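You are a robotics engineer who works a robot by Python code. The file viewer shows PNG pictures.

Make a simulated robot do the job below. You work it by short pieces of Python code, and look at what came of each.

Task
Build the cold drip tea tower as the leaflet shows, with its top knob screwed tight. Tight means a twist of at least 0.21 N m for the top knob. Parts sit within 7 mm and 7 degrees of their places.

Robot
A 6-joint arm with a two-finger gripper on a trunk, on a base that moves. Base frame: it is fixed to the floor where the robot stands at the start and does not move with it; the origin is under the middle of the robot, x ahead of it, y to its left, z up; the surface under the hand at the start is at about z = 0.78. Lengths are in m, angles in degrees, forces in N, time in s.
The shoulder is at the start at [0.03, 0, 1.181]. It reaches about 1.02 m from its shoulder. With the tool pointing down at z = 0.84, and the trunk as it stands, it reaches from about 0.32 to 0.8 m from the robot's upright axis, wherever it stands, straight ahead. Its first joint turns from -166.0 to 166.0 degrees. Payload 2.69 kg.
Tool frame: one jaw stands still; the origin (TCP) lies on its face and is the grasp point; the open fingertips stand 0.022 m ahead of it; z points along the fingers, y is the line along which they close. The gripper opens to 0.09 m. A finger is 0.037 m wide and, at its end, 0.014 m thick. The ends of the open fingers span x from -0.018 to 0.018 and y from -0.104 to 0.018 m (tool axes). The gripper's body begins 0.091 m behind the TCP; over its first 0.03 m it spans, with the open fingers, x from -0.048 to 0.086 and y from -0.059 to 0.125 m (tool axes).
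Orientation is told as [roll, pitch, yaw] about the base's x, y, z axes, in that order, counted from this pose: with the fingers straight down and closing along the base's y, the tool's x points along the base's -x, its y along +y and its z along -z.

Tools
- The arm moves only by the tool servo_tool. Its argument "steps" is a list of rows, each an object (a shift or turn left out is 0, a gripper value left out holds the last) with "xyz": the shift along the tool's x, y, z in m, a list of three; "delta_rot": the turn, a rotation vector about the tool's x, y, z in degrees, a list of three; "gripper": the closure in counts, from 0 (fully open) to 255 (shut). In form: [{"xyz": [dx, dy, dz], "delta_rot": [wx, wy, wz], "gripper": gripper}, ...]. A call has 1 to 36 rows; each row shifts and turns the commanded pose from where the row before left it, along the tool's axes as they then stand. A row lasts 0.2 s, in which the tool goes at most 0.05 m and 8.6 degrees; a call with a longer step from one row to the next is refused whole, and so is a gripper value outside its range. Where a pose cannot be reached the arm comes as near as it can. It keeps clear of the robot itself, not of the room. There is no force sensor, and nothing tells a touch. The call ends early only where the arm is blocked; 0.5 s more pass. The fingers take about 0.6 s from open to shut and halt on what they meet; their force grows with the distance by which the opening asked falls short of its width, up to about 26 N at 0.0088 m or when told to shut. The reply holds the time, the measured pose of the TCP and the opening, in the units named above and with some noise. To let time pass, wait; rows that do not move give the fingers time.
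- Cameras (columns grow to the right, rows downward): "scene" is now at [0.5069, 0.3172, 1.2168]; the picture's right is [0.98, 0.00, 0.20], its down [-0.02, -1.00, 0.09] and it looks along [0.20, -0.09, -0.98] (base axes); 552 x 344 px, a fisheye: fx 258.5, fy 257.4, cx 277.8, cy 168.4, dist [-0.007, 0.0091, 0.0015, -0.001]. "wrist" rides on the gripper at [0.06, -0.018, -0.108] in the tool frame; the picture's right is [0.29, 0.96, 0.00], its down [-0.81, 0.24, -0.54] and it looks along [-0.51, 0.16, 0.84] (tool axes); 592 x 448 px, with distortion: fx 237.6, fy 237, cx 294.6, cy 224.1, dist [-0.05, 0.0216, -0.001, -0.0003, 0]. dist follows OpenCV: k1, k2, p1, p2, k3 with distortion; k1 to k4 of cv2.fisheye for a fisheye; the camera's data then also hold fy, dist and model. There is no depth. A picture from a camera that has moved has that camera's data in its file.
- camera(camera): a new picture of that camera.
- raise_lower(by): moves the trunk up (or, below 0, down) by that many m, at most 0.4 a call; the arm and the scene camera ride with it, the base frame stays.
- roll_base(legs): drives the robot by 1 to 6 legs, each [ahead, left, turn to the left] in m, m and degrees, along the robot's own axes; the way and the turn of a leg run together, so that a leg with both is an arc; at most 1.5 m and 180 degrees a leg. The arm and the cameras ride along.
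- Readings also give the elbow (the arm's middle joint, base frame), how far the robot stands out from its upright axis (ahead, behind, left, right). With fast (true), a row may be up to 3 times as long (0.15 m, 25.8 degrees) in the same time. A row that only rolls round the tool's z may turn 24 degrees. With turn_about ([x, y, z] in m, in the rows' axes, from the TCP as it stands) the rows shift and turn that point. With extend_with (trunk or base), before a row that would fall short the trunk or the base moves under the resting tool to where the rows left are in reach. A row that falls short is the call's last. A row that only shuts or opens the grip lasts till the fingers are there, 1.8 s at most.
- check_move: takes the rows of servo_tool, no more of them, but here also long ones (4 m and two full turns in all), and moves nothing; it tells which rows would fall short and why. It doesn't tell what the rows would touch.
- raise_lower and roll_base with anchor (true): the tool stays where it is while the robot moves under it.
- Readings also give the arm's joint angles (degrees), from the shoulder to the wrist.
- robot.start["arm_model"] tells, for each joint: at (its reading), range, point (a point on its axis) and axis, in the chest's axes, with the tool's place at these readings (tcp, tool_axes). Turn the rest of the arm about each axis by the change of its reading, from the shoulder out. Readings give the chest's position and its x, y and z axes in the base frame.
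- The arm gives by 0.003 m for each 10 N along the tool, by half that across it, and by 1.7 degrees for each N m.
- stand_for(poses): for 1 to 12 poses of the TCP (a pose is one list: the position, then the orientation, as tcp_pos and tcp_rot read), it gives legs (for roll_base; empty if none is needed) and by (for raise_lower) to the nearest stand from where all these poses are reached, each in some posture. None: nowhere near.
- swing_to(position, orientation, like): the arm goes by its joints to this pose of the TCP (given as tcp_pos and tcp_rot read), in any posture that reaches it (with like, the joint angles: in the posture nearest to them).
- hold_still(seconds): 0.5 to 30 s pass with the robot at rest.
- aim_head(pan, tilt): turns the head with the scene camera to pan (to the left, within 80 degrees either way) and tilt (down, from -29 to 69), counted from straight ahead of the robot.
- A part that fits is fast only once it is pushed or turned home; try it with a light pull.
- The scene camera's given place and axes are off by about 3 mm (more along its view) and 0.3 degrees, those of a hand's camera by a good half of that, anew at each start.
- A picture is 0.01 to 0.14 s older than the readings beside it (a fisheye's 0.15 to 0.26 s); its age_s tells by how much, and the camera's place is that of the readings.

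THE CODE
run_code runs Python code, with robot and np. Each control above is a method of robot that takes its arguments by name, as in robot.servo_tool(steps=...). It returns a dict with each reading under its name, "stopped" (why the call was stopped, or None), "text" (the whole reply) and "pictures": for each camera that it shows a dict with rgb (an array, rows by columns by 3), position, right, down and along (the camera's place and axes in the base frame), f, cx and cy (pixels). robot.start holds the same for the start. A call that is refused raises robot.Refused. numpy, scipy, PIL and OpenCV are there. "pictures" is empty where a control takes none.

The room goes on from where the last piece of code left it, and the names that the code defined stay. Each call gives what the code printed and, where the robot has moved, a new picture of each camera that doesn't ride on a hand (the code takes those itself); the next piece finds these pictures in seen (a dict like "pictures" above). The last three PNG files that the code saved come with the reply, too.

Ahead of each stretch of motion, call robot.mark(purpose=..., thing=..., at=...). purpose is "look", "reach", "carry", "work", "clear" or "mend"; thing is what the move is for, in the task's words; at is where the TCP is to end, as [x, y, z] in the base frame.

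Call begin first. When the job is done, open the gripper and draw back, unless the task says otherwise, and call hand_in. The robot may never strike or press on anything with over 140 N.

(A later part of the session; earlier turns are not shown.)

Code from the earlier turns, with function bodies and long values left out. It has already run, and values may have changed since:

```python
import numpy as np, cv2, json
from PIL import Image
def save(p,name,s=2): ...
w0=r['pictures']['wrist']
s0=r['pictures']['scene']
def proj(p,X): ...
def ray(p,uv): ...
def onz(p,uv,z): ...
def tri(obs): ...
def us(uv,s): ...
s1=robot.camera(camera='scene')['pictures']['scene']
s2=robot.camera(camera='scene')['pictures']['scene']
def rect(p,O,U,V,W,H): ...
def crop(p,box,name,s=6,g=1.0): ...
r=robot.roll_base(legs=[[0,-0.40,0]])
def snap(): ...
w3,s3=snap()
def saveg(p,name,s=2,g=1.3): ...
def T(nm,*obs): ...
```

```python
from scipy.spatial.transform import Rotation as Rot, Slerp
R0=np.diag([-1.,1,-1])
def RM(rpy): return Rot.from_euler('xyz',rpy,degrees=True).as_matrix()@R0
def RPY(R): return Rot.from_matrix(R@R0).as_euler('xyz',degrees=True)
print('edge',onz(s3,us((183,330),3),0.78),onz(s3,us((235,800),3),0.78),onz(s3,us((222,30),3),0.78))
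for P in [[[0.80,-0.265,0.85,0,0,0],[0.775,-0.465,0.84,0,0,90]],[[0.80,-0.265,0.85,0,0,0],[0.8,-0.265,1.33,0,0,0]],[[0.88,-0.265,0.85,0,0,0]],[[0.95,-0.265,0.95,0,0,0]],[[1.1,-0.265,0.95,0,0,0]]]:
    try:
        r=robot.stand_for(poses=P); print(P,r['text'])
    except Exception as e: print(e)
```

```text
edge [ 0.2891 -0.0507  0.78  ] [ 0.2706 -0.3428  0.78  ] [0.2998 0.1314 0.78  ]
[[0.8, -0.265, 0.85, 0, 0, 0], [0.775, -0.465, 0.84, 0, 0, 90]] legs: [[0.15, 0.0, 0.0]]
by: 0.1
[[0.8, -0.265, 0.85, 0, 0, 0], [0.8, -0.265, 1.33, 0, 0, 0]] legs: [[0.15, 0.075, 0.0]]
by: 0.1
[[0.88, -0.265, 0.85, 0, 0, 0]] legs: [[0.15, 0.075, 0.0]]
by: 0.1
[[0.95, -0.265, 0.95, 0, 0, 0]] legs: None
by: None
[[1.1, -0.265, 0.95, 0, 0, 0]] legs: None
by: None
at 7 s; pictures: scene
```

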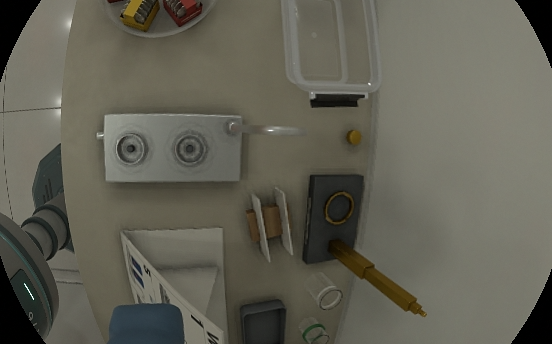

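```python
robot.mark(purpose='reach',thing='carafe',at=[0.608,-0.19,1.143])
r=robot.roll_base(legs=[[0.12,0,0]])
print(r['text'])
w4,s4=snap()
print(s4['position'],w4['position'])
saveg(w4,'a.png',2);saveg(s4,'b.png',3)
```

```text
t: 11.9
tcp_pos: [0.5726, -0.1926, 1.1429]
tcp_rot: [-0.2, 0.2, -0.3]
grip_width: 0.09
joint angles: [-24.7, 18.4, 0.0, 104.6, -0.1, 57.1, 24.7]
elbow: [0.2642, -0.3311, 1.5541]
trunk travel left (down, up): [-0.25, 0.29]
robot x, y, heading: [0.0838, -0.4004, -0.4]
stands out: [0.559, 0.27, 0.332, 0.27]
chest position: [0.0852, -0.399, 1.1811]
chest axes: [[1.0, -0.005, -0.0025], [0.005, 1.0, -0.001], [0.0025, 0.001, 1.0]]
head pan, tilt: [-20.0, 10.1]
stopped in leg 1: the robot was blocked (the scanner: something stands in the base's way); the commanded pose is now the measured one
[ 0.6047 -0.0937  1.2188] [ 0.5127 -0.2092  1.2522]
at 12 s; pictures: scene, a.png, b.png
```

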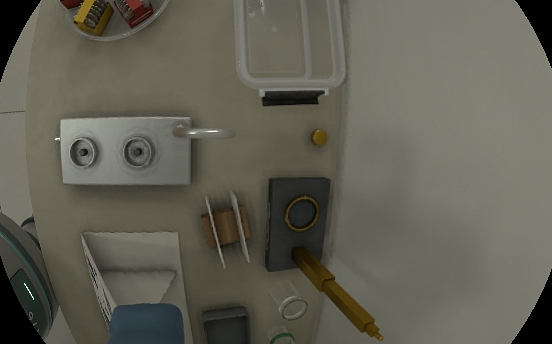

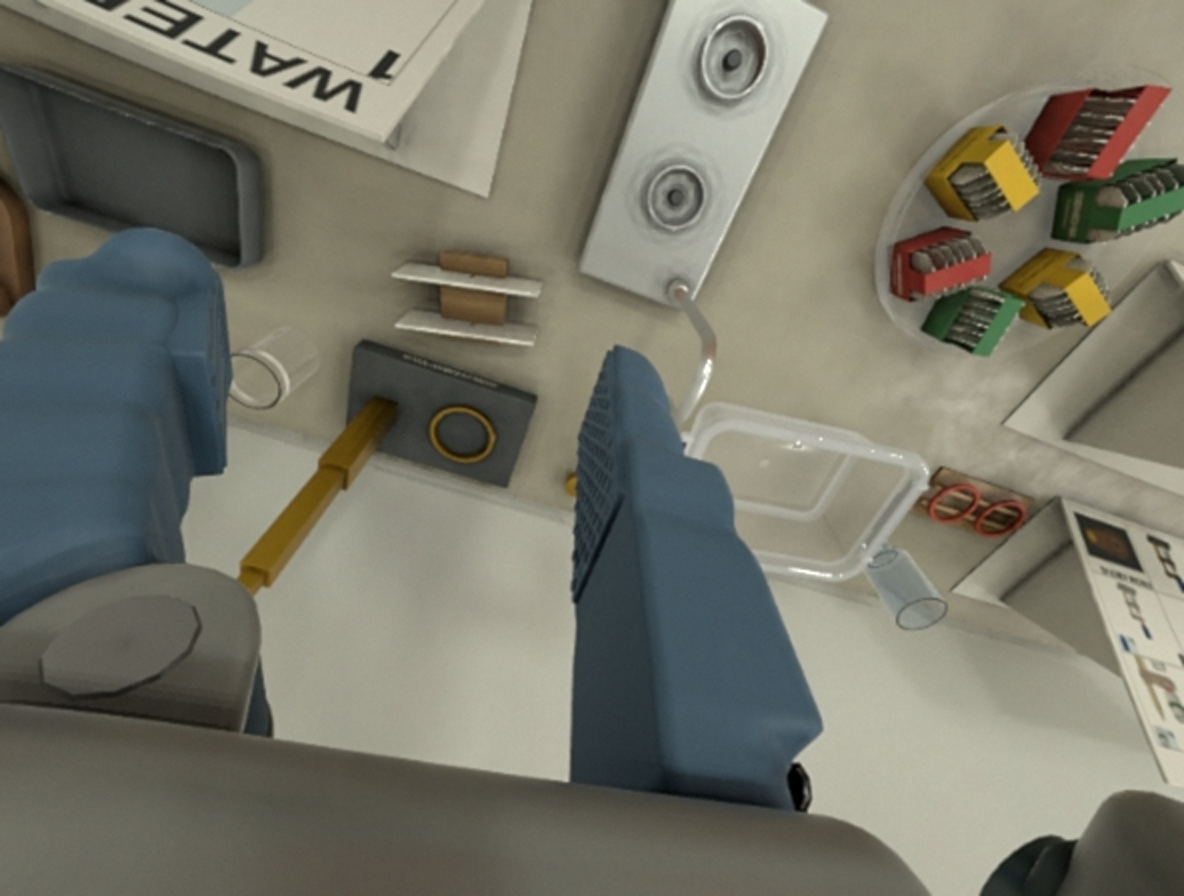

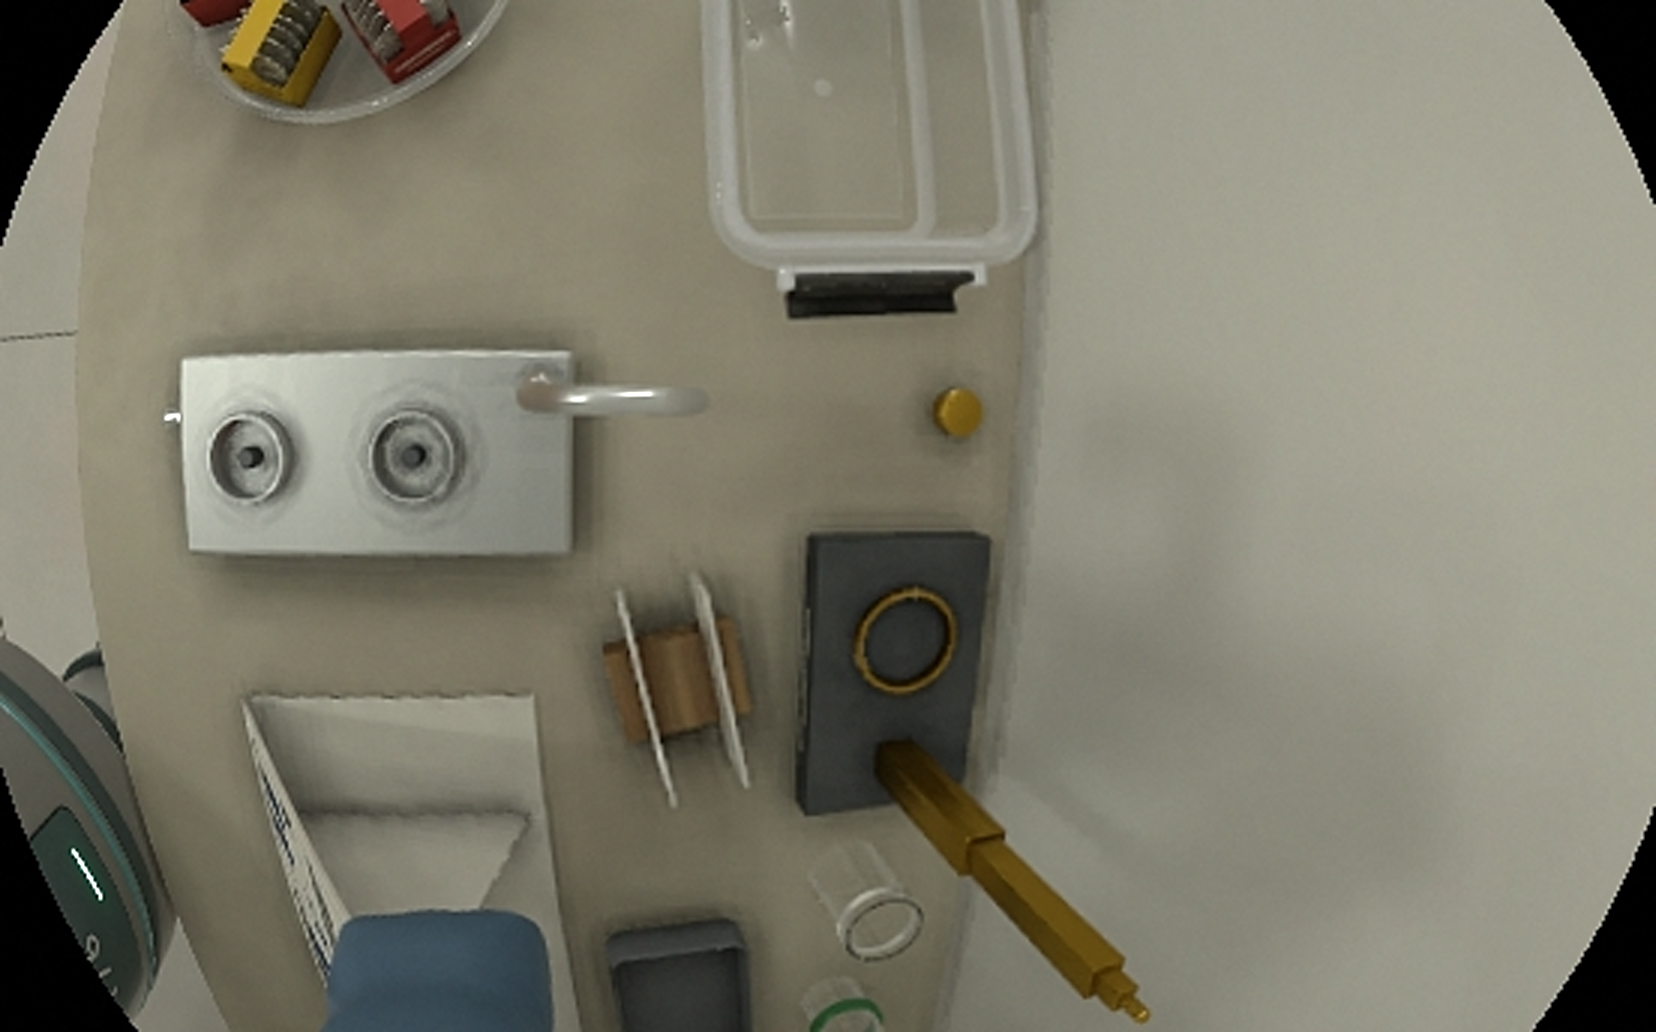

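```python
r=robot.camera(camera='wrist'); print(r.keys()); print(r['text'])
class C: pass
st=C()
def meas(n=4):
    P=[];Q=[];G=[]
    for i in range(n):
        r=robot.camera(camera='wrist')
        if 'tcp_pos' not in r: break
        P.append(r['tcp_pos']);Q.append(RM(r['tcp_rot']));G.append(r['grip_width'])
    return np.mean(P,0),Rot.from_matrix(np.array(Q)).mean().as_matrix(),np.mean(G)
print(meas())
```

```text
dict_keys(['stopped', 'text', 'taken', 'pictures'])
taken
numpy/_core/fromnumeric.py:3860: RuntimeWarning: Mean of empty slice.
  return _methods._mean(a, axis=axis, dtype=dtype,
numpy/_core/_methods.py:144: RuntimeWarning: invalid value encountered in scalar divide
  ret = ret.dtype.type(ret / rcount)
Traceback (most recent call last):
  File "code11", line 12, in <module>
    print(meas())
          ~~~~^^
  File "code11", line 11, in meas
    return np.mean(P,0),Rot.from_matrix(np.array(Q)).mean().as_matrix(),np.mean(G)
                        ~~~~~~~~~~~~~~~^^^^^^^^^^^^^
ValueError: Expected `matrix` to have shape (3, 3) or (N, 3, 3), got (0,)
at 12 s; pictures: none, as the robot has not moved
```

```python
st.P=np.array([0.5726,-0.1926,1.1429]); st.R=RM([-0.2,0.2,-0.3]); st.g=0
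st.mP=st.P.copy(); st.mR=st.R.copy()
from scipy.interpolate import PchipInterpolator
def plan(wps,v=0.04,w=7.5,P0=None,R0_=None,ease=True):
    """wps: list of (pos, R or None, grip or None[, v]); straight legs, corners rounded by the servo lag"""
    P=st.P.copy() if P0 is None else np.array(P0); R=st.R.copy() if R0_ is None else R0_
    poses=[]; g=st.g
    for wp in wps:
        p=np.array(wp[0],float) if wp[0] is not None else P.copy(); Rn=R if wp[1] is None else wp[1]
        gn=wp[2] if len(wp)>2 and wp[2] is not None else g
        vv=wp[3] if len(wp)>3 else v
        rv=Rot.from_matrix(R.T@Rn).as_rotvec()
        n=max(1,int(np.ceil(max(np.linalg.norm(p-P)/vv,np.degrees(np.linalg.norm(rv))/w)-1e-9)))
        for i in range(1,n+1):
            s=i/n
            poses.append((P+(p-P)*s,R@Rot.from_rotvec(rv*s).as_matrix(),gn))
        P,R,g=p,Rn,gn
    return poses
def rows_of(poses,P=None,R=None):
    P=st.P if P is None else P; R=st.R if R is None else R; rows=[]
    for p,Rn,g in poses:
        rows.append({'xyz':[float(x) for x in R.T@(p-P)],'delta_rot':[float(x) for x in Rot.from_matrix(R.T@Rn).as_rotvec(degrees=True)],'gripper':int(round(g))})
        P,R=p,Rn
    return rows
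def upd(r):
    st.mP=np.array(r['tcp_pos']); st.mR=RM(r['tcp_rot']); st.w=r['grip_width']; st.r=r
def brief(r):
    print('t',r['t'],'tcp',r['tcp_pos'],r['tcp_rot'],'w',r['grip_width'],'J',r['joint angles'],'out',r['stands out'],'stopped',r['stopped'])
    print('   meas-cmd mm',np.round((st.mP-st.P)*1000,1),'deg',np.round(Rot.from_matrix(st.mR@st.R.T).as_rotvec(degrees=True),2))
def run(poses):
    for i in range(0,len(poses),36):
        ch=poses[i:i+36]
        r=robot.servo_tool(steps=rows_of(ch)); upd(r)
        st.P,st.R,st.g=ch[-1][0].copy(),ch[-1][1].copy(),ch[-1][2]
        if r['stopped'] or 'short' in r['text']:
            print(r['text']); brief(r); st.P=st.mP.copy(); st.R=st.mR.copy(); return r
    brief(r); return r
def go(wps,**k): return run(plan(wps,**k))
def chk(wps,**k):
    poses=plan(wps,v=10,w=400)
    r=robot.check_move(steps=rows_of(poses)); print(r['text']); return r
wp=[([0.66,-0.47,1.16],RM([0,0,45]),0)]
chk(wp)
robot.mark(purpose='reach',thing='carafe',at=[0.66,-0.47,1.16])
r=go(wp); print(r['text'])
w5,s5=snap()
print(s5['position'],s5['along'],w5['position'])
saveg(w5,'a.png',2);saveg(s5,'b.png',3)
```

```text
every row is in reach
t 14.7 tcp [0.6596, -0.4708, 1.1617] [-0.1, 0.0, 44.8] w 0.09 J [7.1, 23.5, 0.0, 93.8, 0.0, 62.6, -52.2] out [0.667, 0.27, 0.27, 0.27] stopped None
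   meas-cmd mm [-0.4 -0.8  1.7] deg [-0.07 -0.07 -0.2 ]
t: 14.7
tcp_pos: [0.6596, -0.4708, 1.1617]
tcp_rot: [-0.1, 0.0, 44.8]
grip_width: 0.09
joint angles: [7.1, 23.5, 0.0, 93.8, 0.0, 62.6, -52.2]
elbow: [0.308, -0.4245, 1.5377]
joints allow a turn about the tool's z of: [220.0, -120.0]
trunk travel left (down, up): [-0.25, 0.29]
robot x, y, heading: [0.0839, -0.4004, -0.4]
stands out: [0.667, 0.27, 0.27, 0.27]
chest position: [0.0871, -0.4, 1.1818]
chest axes: [[1.0, -0.0051, -0.0029], [0.0051, 1.0, 0.0003], [0.0029, -0.0003, 1.0]]
head pan, tilt: [-20.0, 10.1]
[ 0.6135 -0.3787  1.2365] [ 0.361   0.1132 -0.9257] [ 0.6309 -0.5258  1.2702]
at 15 s; pictures: scene, a.png, b.png
```

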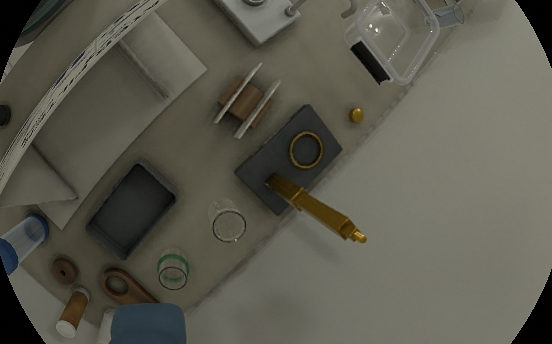

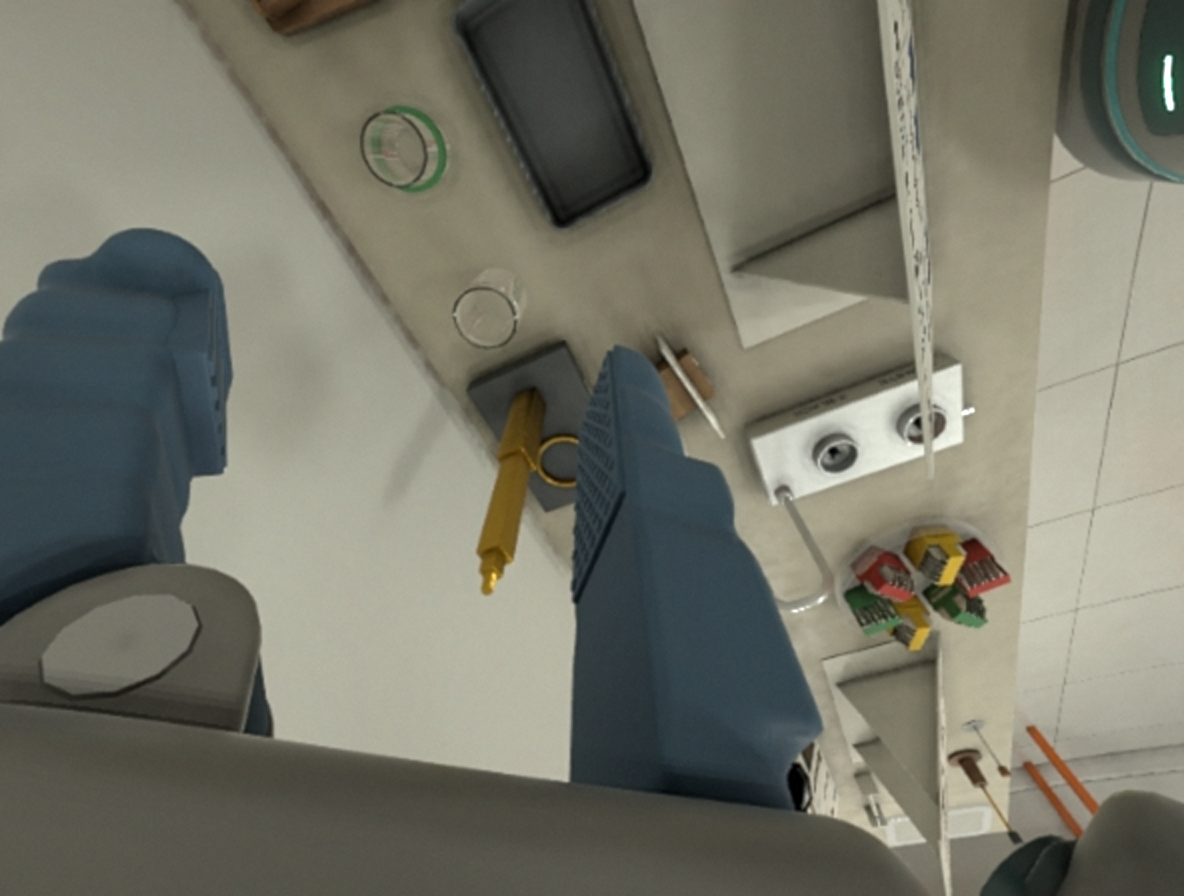

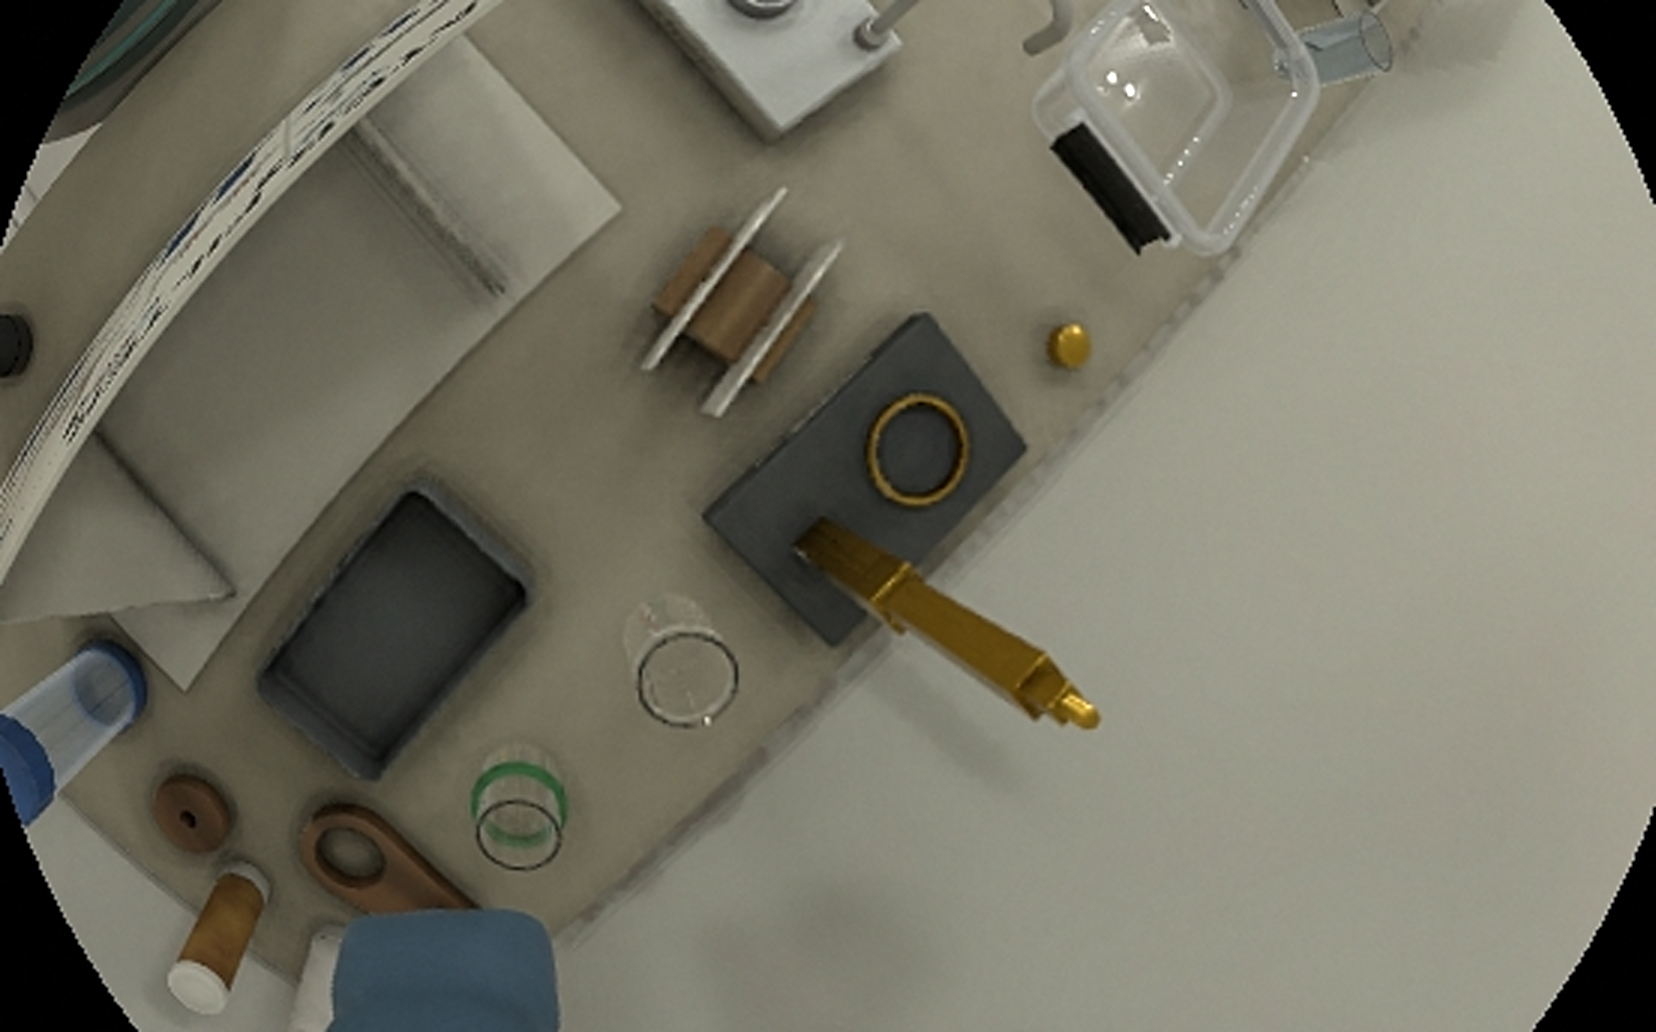

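```python
from PIL import ImageDraw
def zoom(p,c,half,s=8,g=1.3,lines=(),pts=(),ticks=True,hy=None):
    """crop round pixel c; lines: list of (Nx3 points,color); returns PIL image with pixel ticks"""
    hy=hy or half
    x0=int(round(c[0]))-half;y0=int(round(c[1]))-hy
    M=np.array([[1/s,0,x0-.5+.5/s],[0,1/s,y0-.5+.5/s]])
    im=cv2.warpAffine(p['rgb'].astype(np.float32),M,(2*half*s,2*hy*s),flags=cv2.INTER_CUBIC|cv2.WARP_INVERSE_MAP)
    if g=='auto':
        lo,hi=np.percentile(im[im>0],[0.5,99.5]); im=(im-lo)/(hi-lo)*255
    else: im=im*g
    I=Image.fromarray(np.clip(im,0,255).astype(np.uint8)); D=ImageDraw.Draw(I)
    f=lambda q:((q[0]-x0+.5)*s-.5,(q[1]-y0+.5)*s-.5)
    for X,col in lines:
        q=proj(p,X); 
        if len(q)==1:
            a=f(q[0]); D.line([a[0]-4,a[1],a[0]+4,a[1]],fill=col);D.line([a[0],a[1]-4,a[0],a[1]+4],fill=col)
        else: D.line([f(a) for a in q],fill=col,width=1)
    for q in pts:
        a=f(q); D.ellipse([a[0]-1,a[1]-1,a[0]+1,a[1]+1],fill=(255,0,255))
    if ticks:
        for u in range((x0//10+1)*10,x0+2*half,10):
            a=f((u,y0)); D.line([a[0],0,a[0],6],fill=(255,255,0)); D.text((a[0]-8,7),str(u),fill=(255,255,0))
        for v in range((y0//10+1)*10,y0+2*hy,10):
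            a=f((x0,v)); D.line([0,a[1],6,a[1]],fill=(255,255,0)); D.text((8,a[1]-5),str(v),fill=(255,255,0))
    return I
def sheet(ims,name,cols=2):
    W=max(i.width for i in ims);H=max(i.height for i in ims);rows=(len(ims)+cols-1)//cols
    S=Image.new('RGB',(W*cols,H*rows))
    for k,i in enumerate(ims): S.paste(i,((k%cols)*W,(k//cols)*H))
    S.save(name)
zoom(s5,(300,180),80,9,1.5).save('a.png')
zoom(w5,(255,215),90,8,1.3).save('b.png')
zoom(s4,(320,255),90,8,1.5).save('c.png')
```

```text
at 15 s; pictures: a.png, b.png, c.png
```

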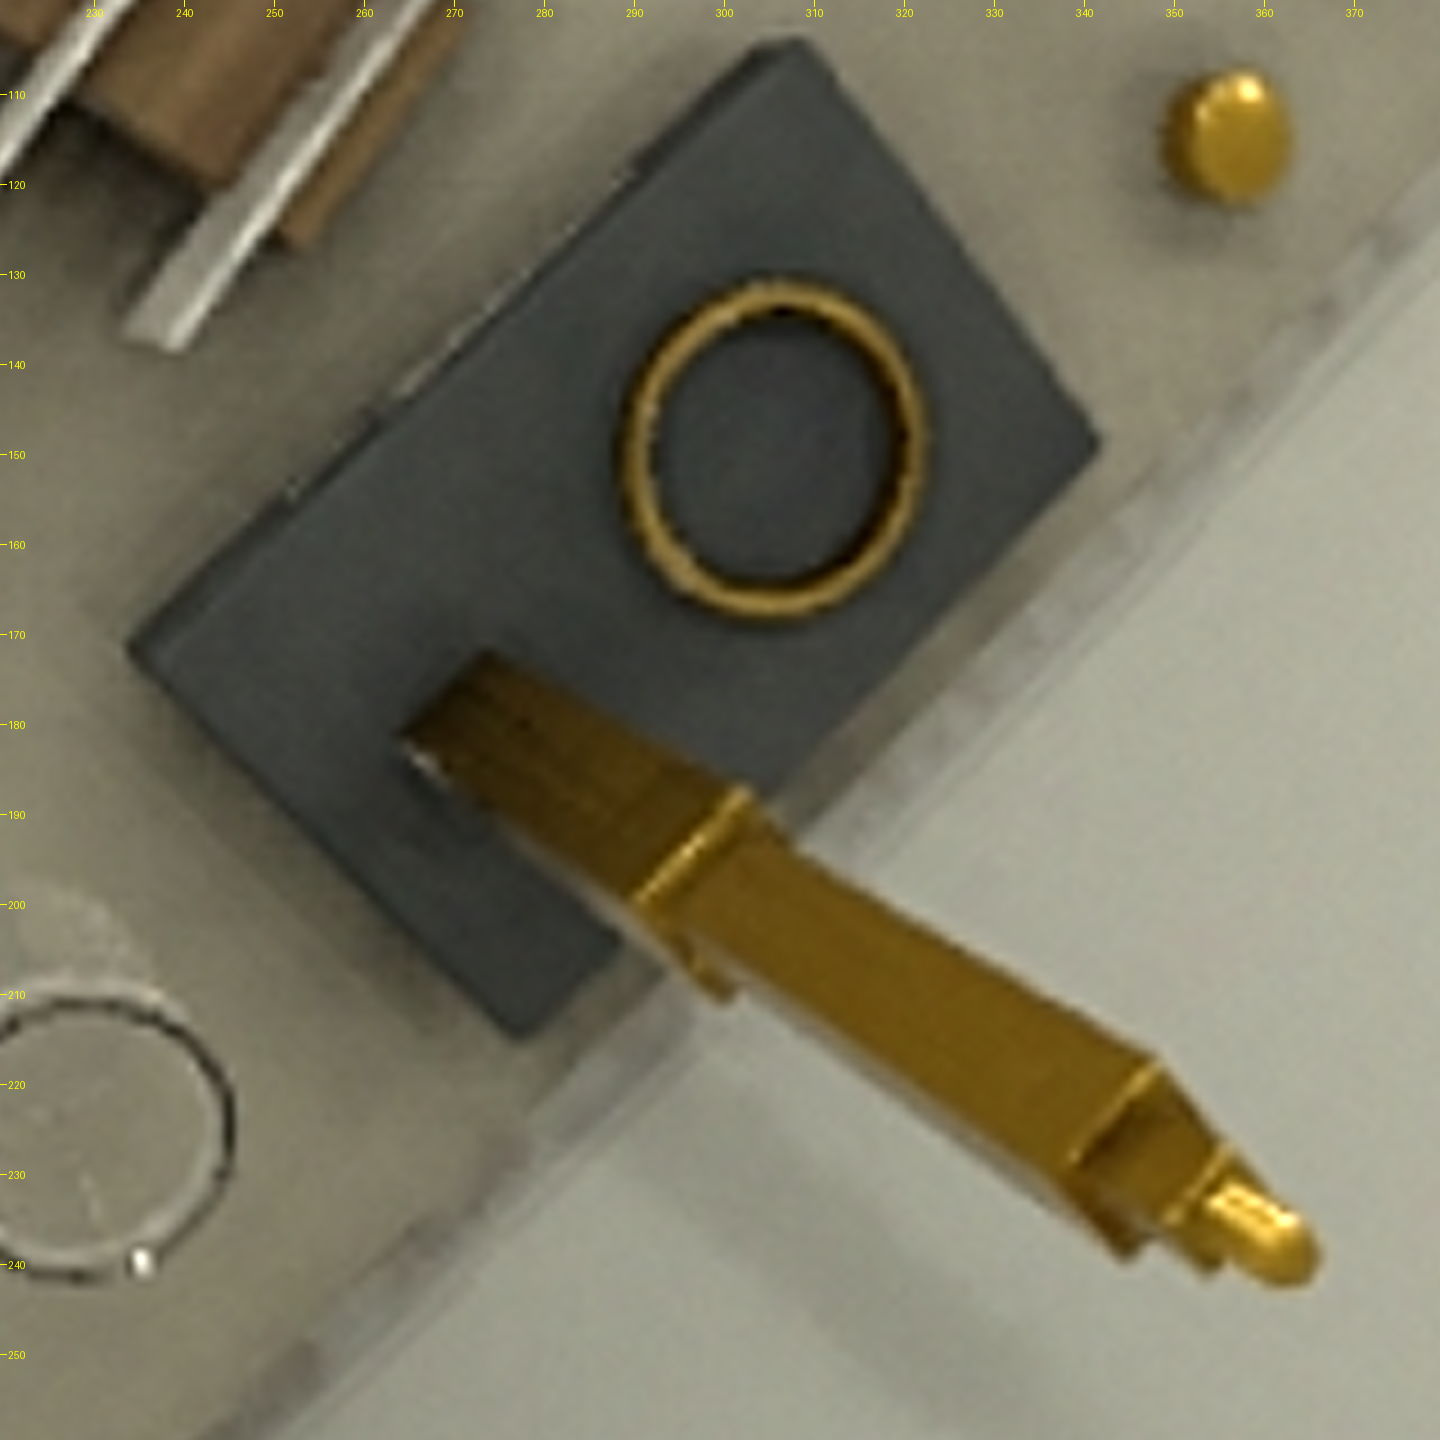

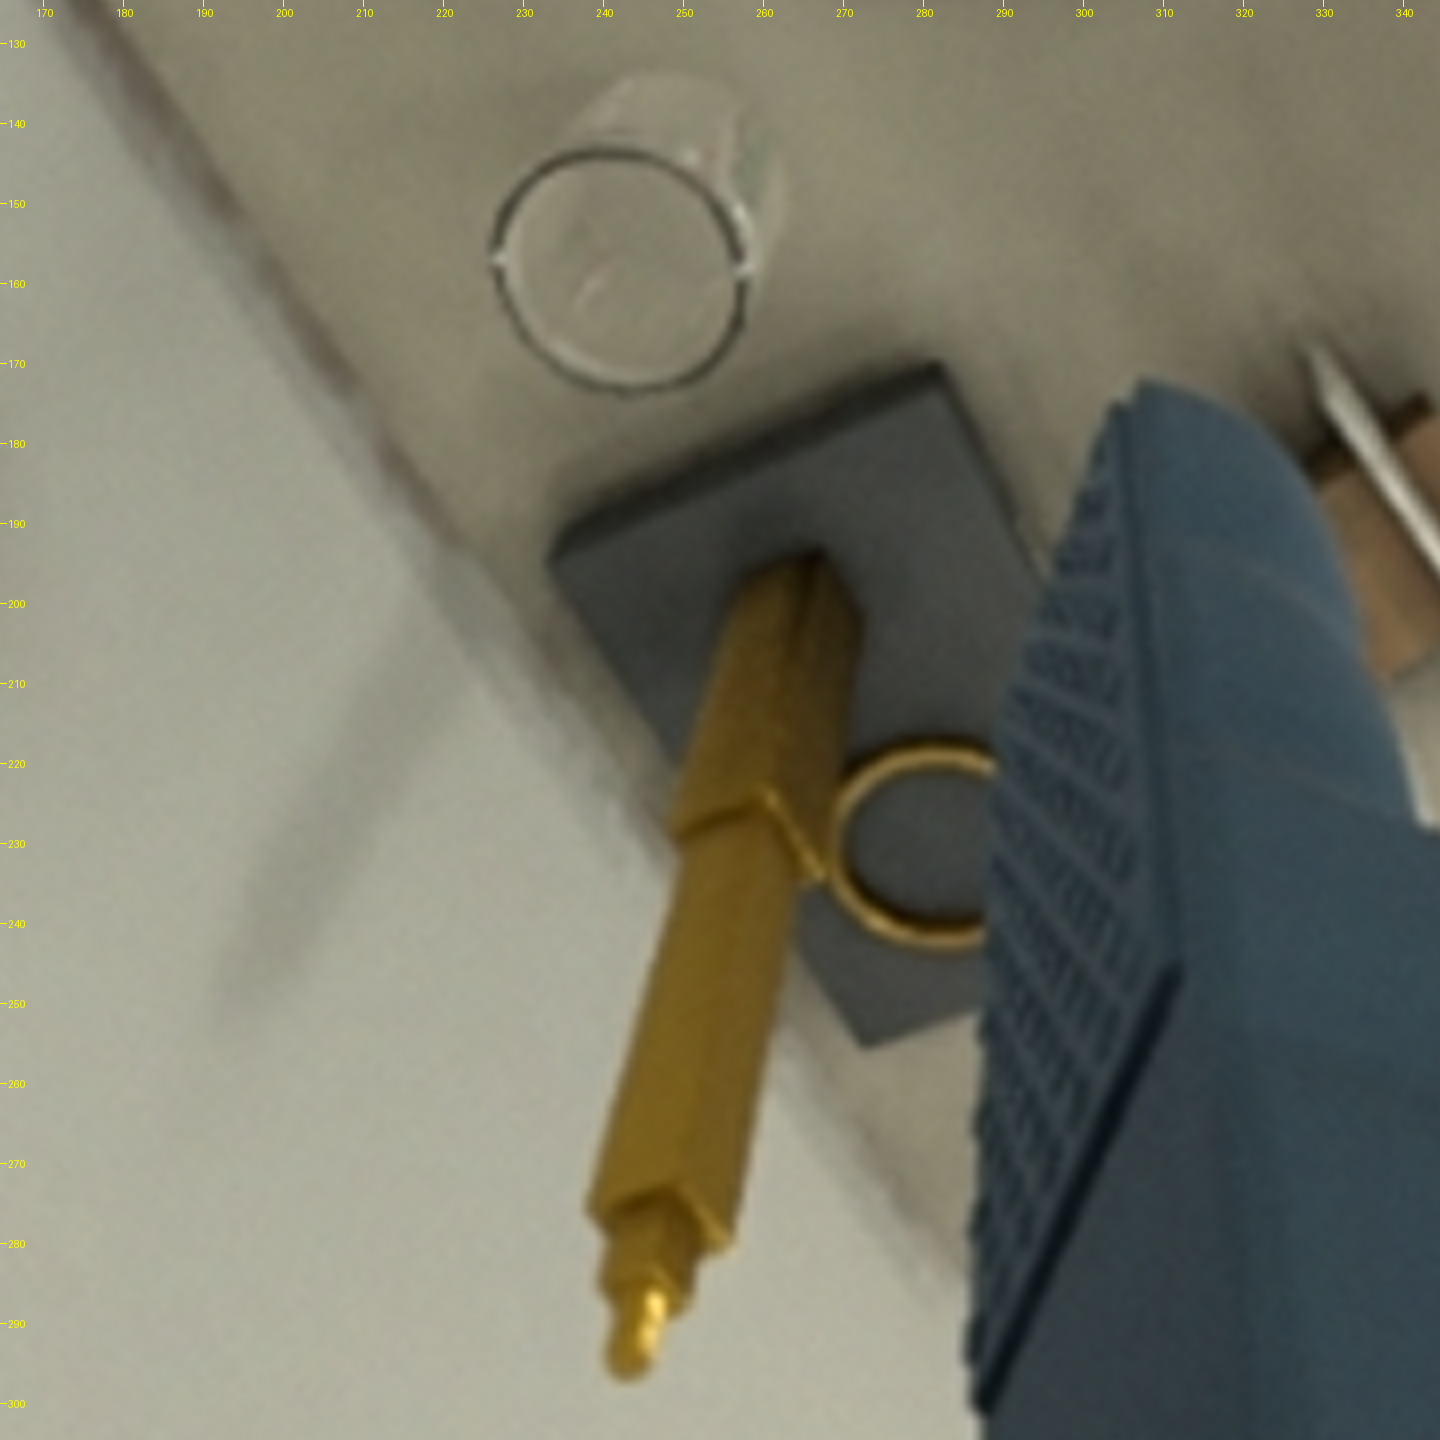

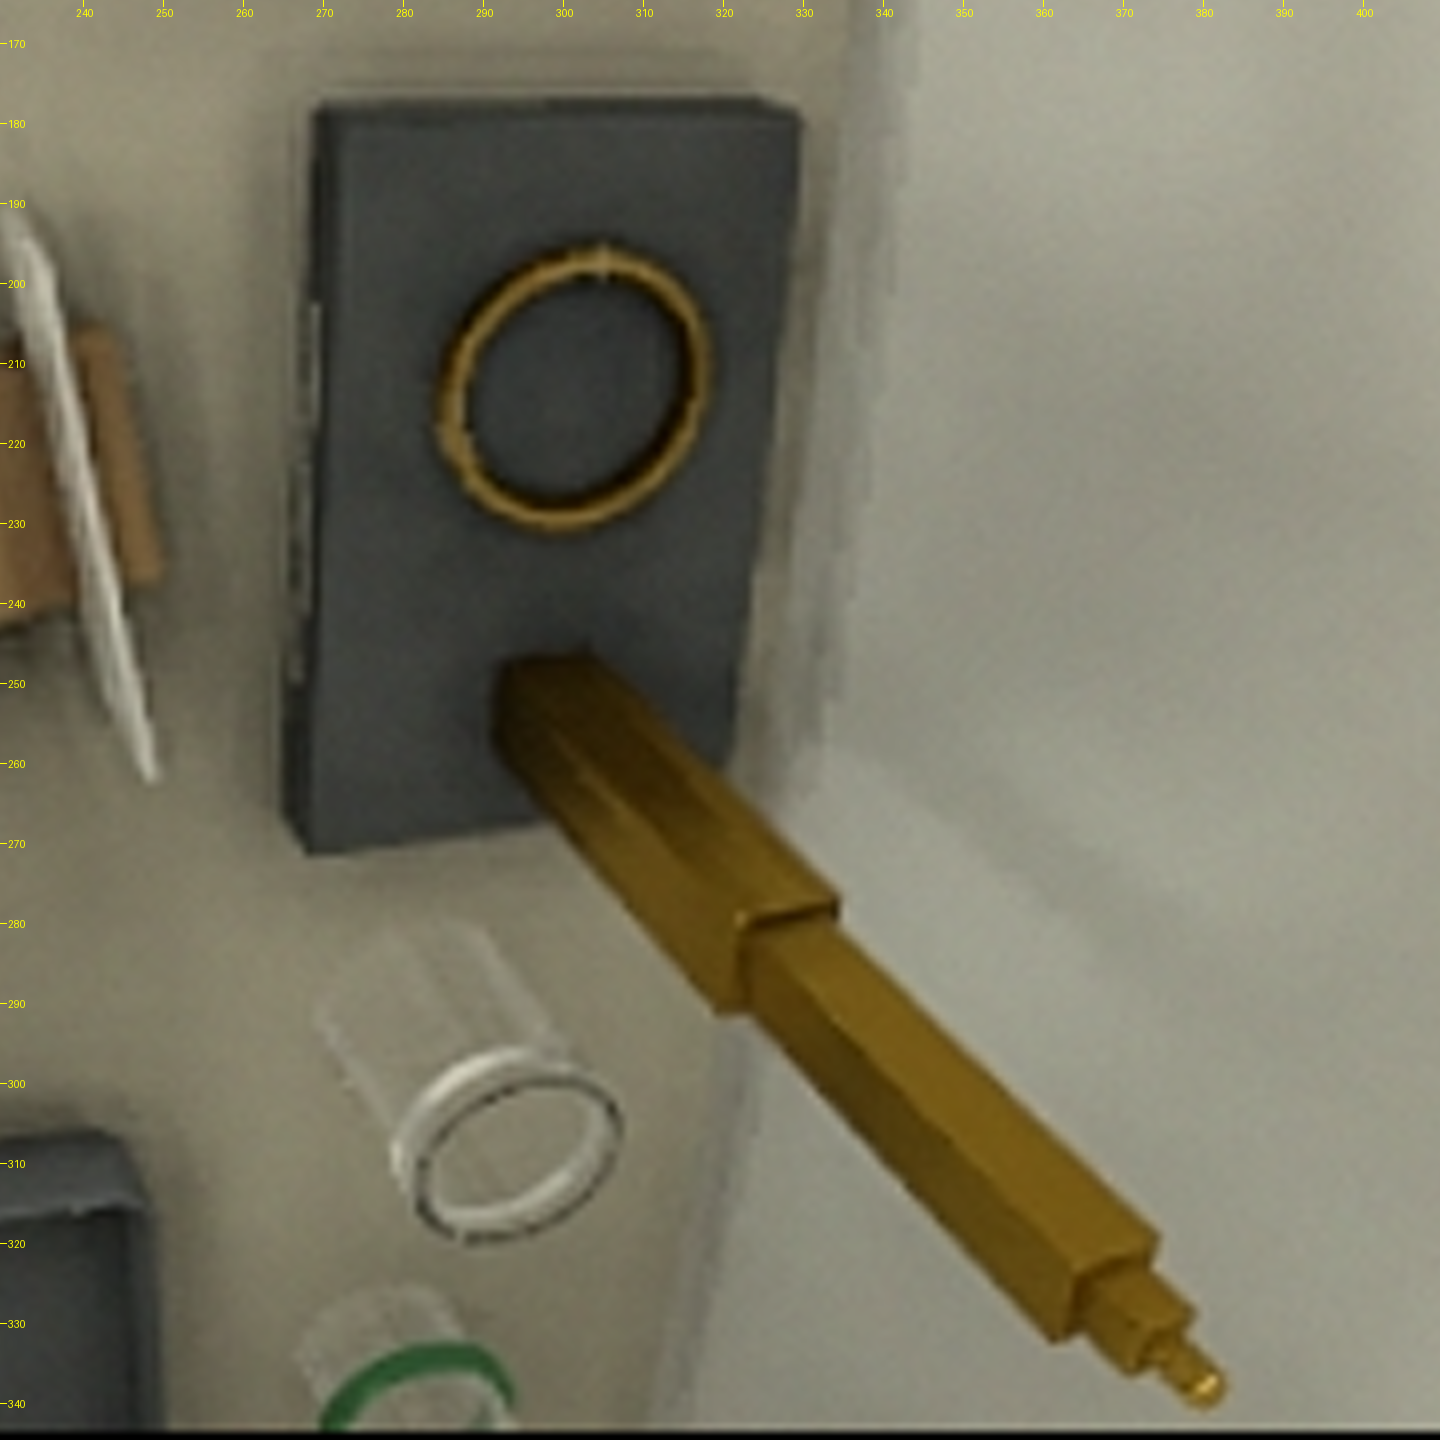

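```python
zoom(w4,(205,225),90,8,1.3).save('a.png')
zoom(w3,(205,255),90,8,1.3).save('b.png')
zoom(s3,(345,235),90,8,1.4).save('c.png')
```

```text
at 15 s; pictures: a.png, b.png, c.png
```

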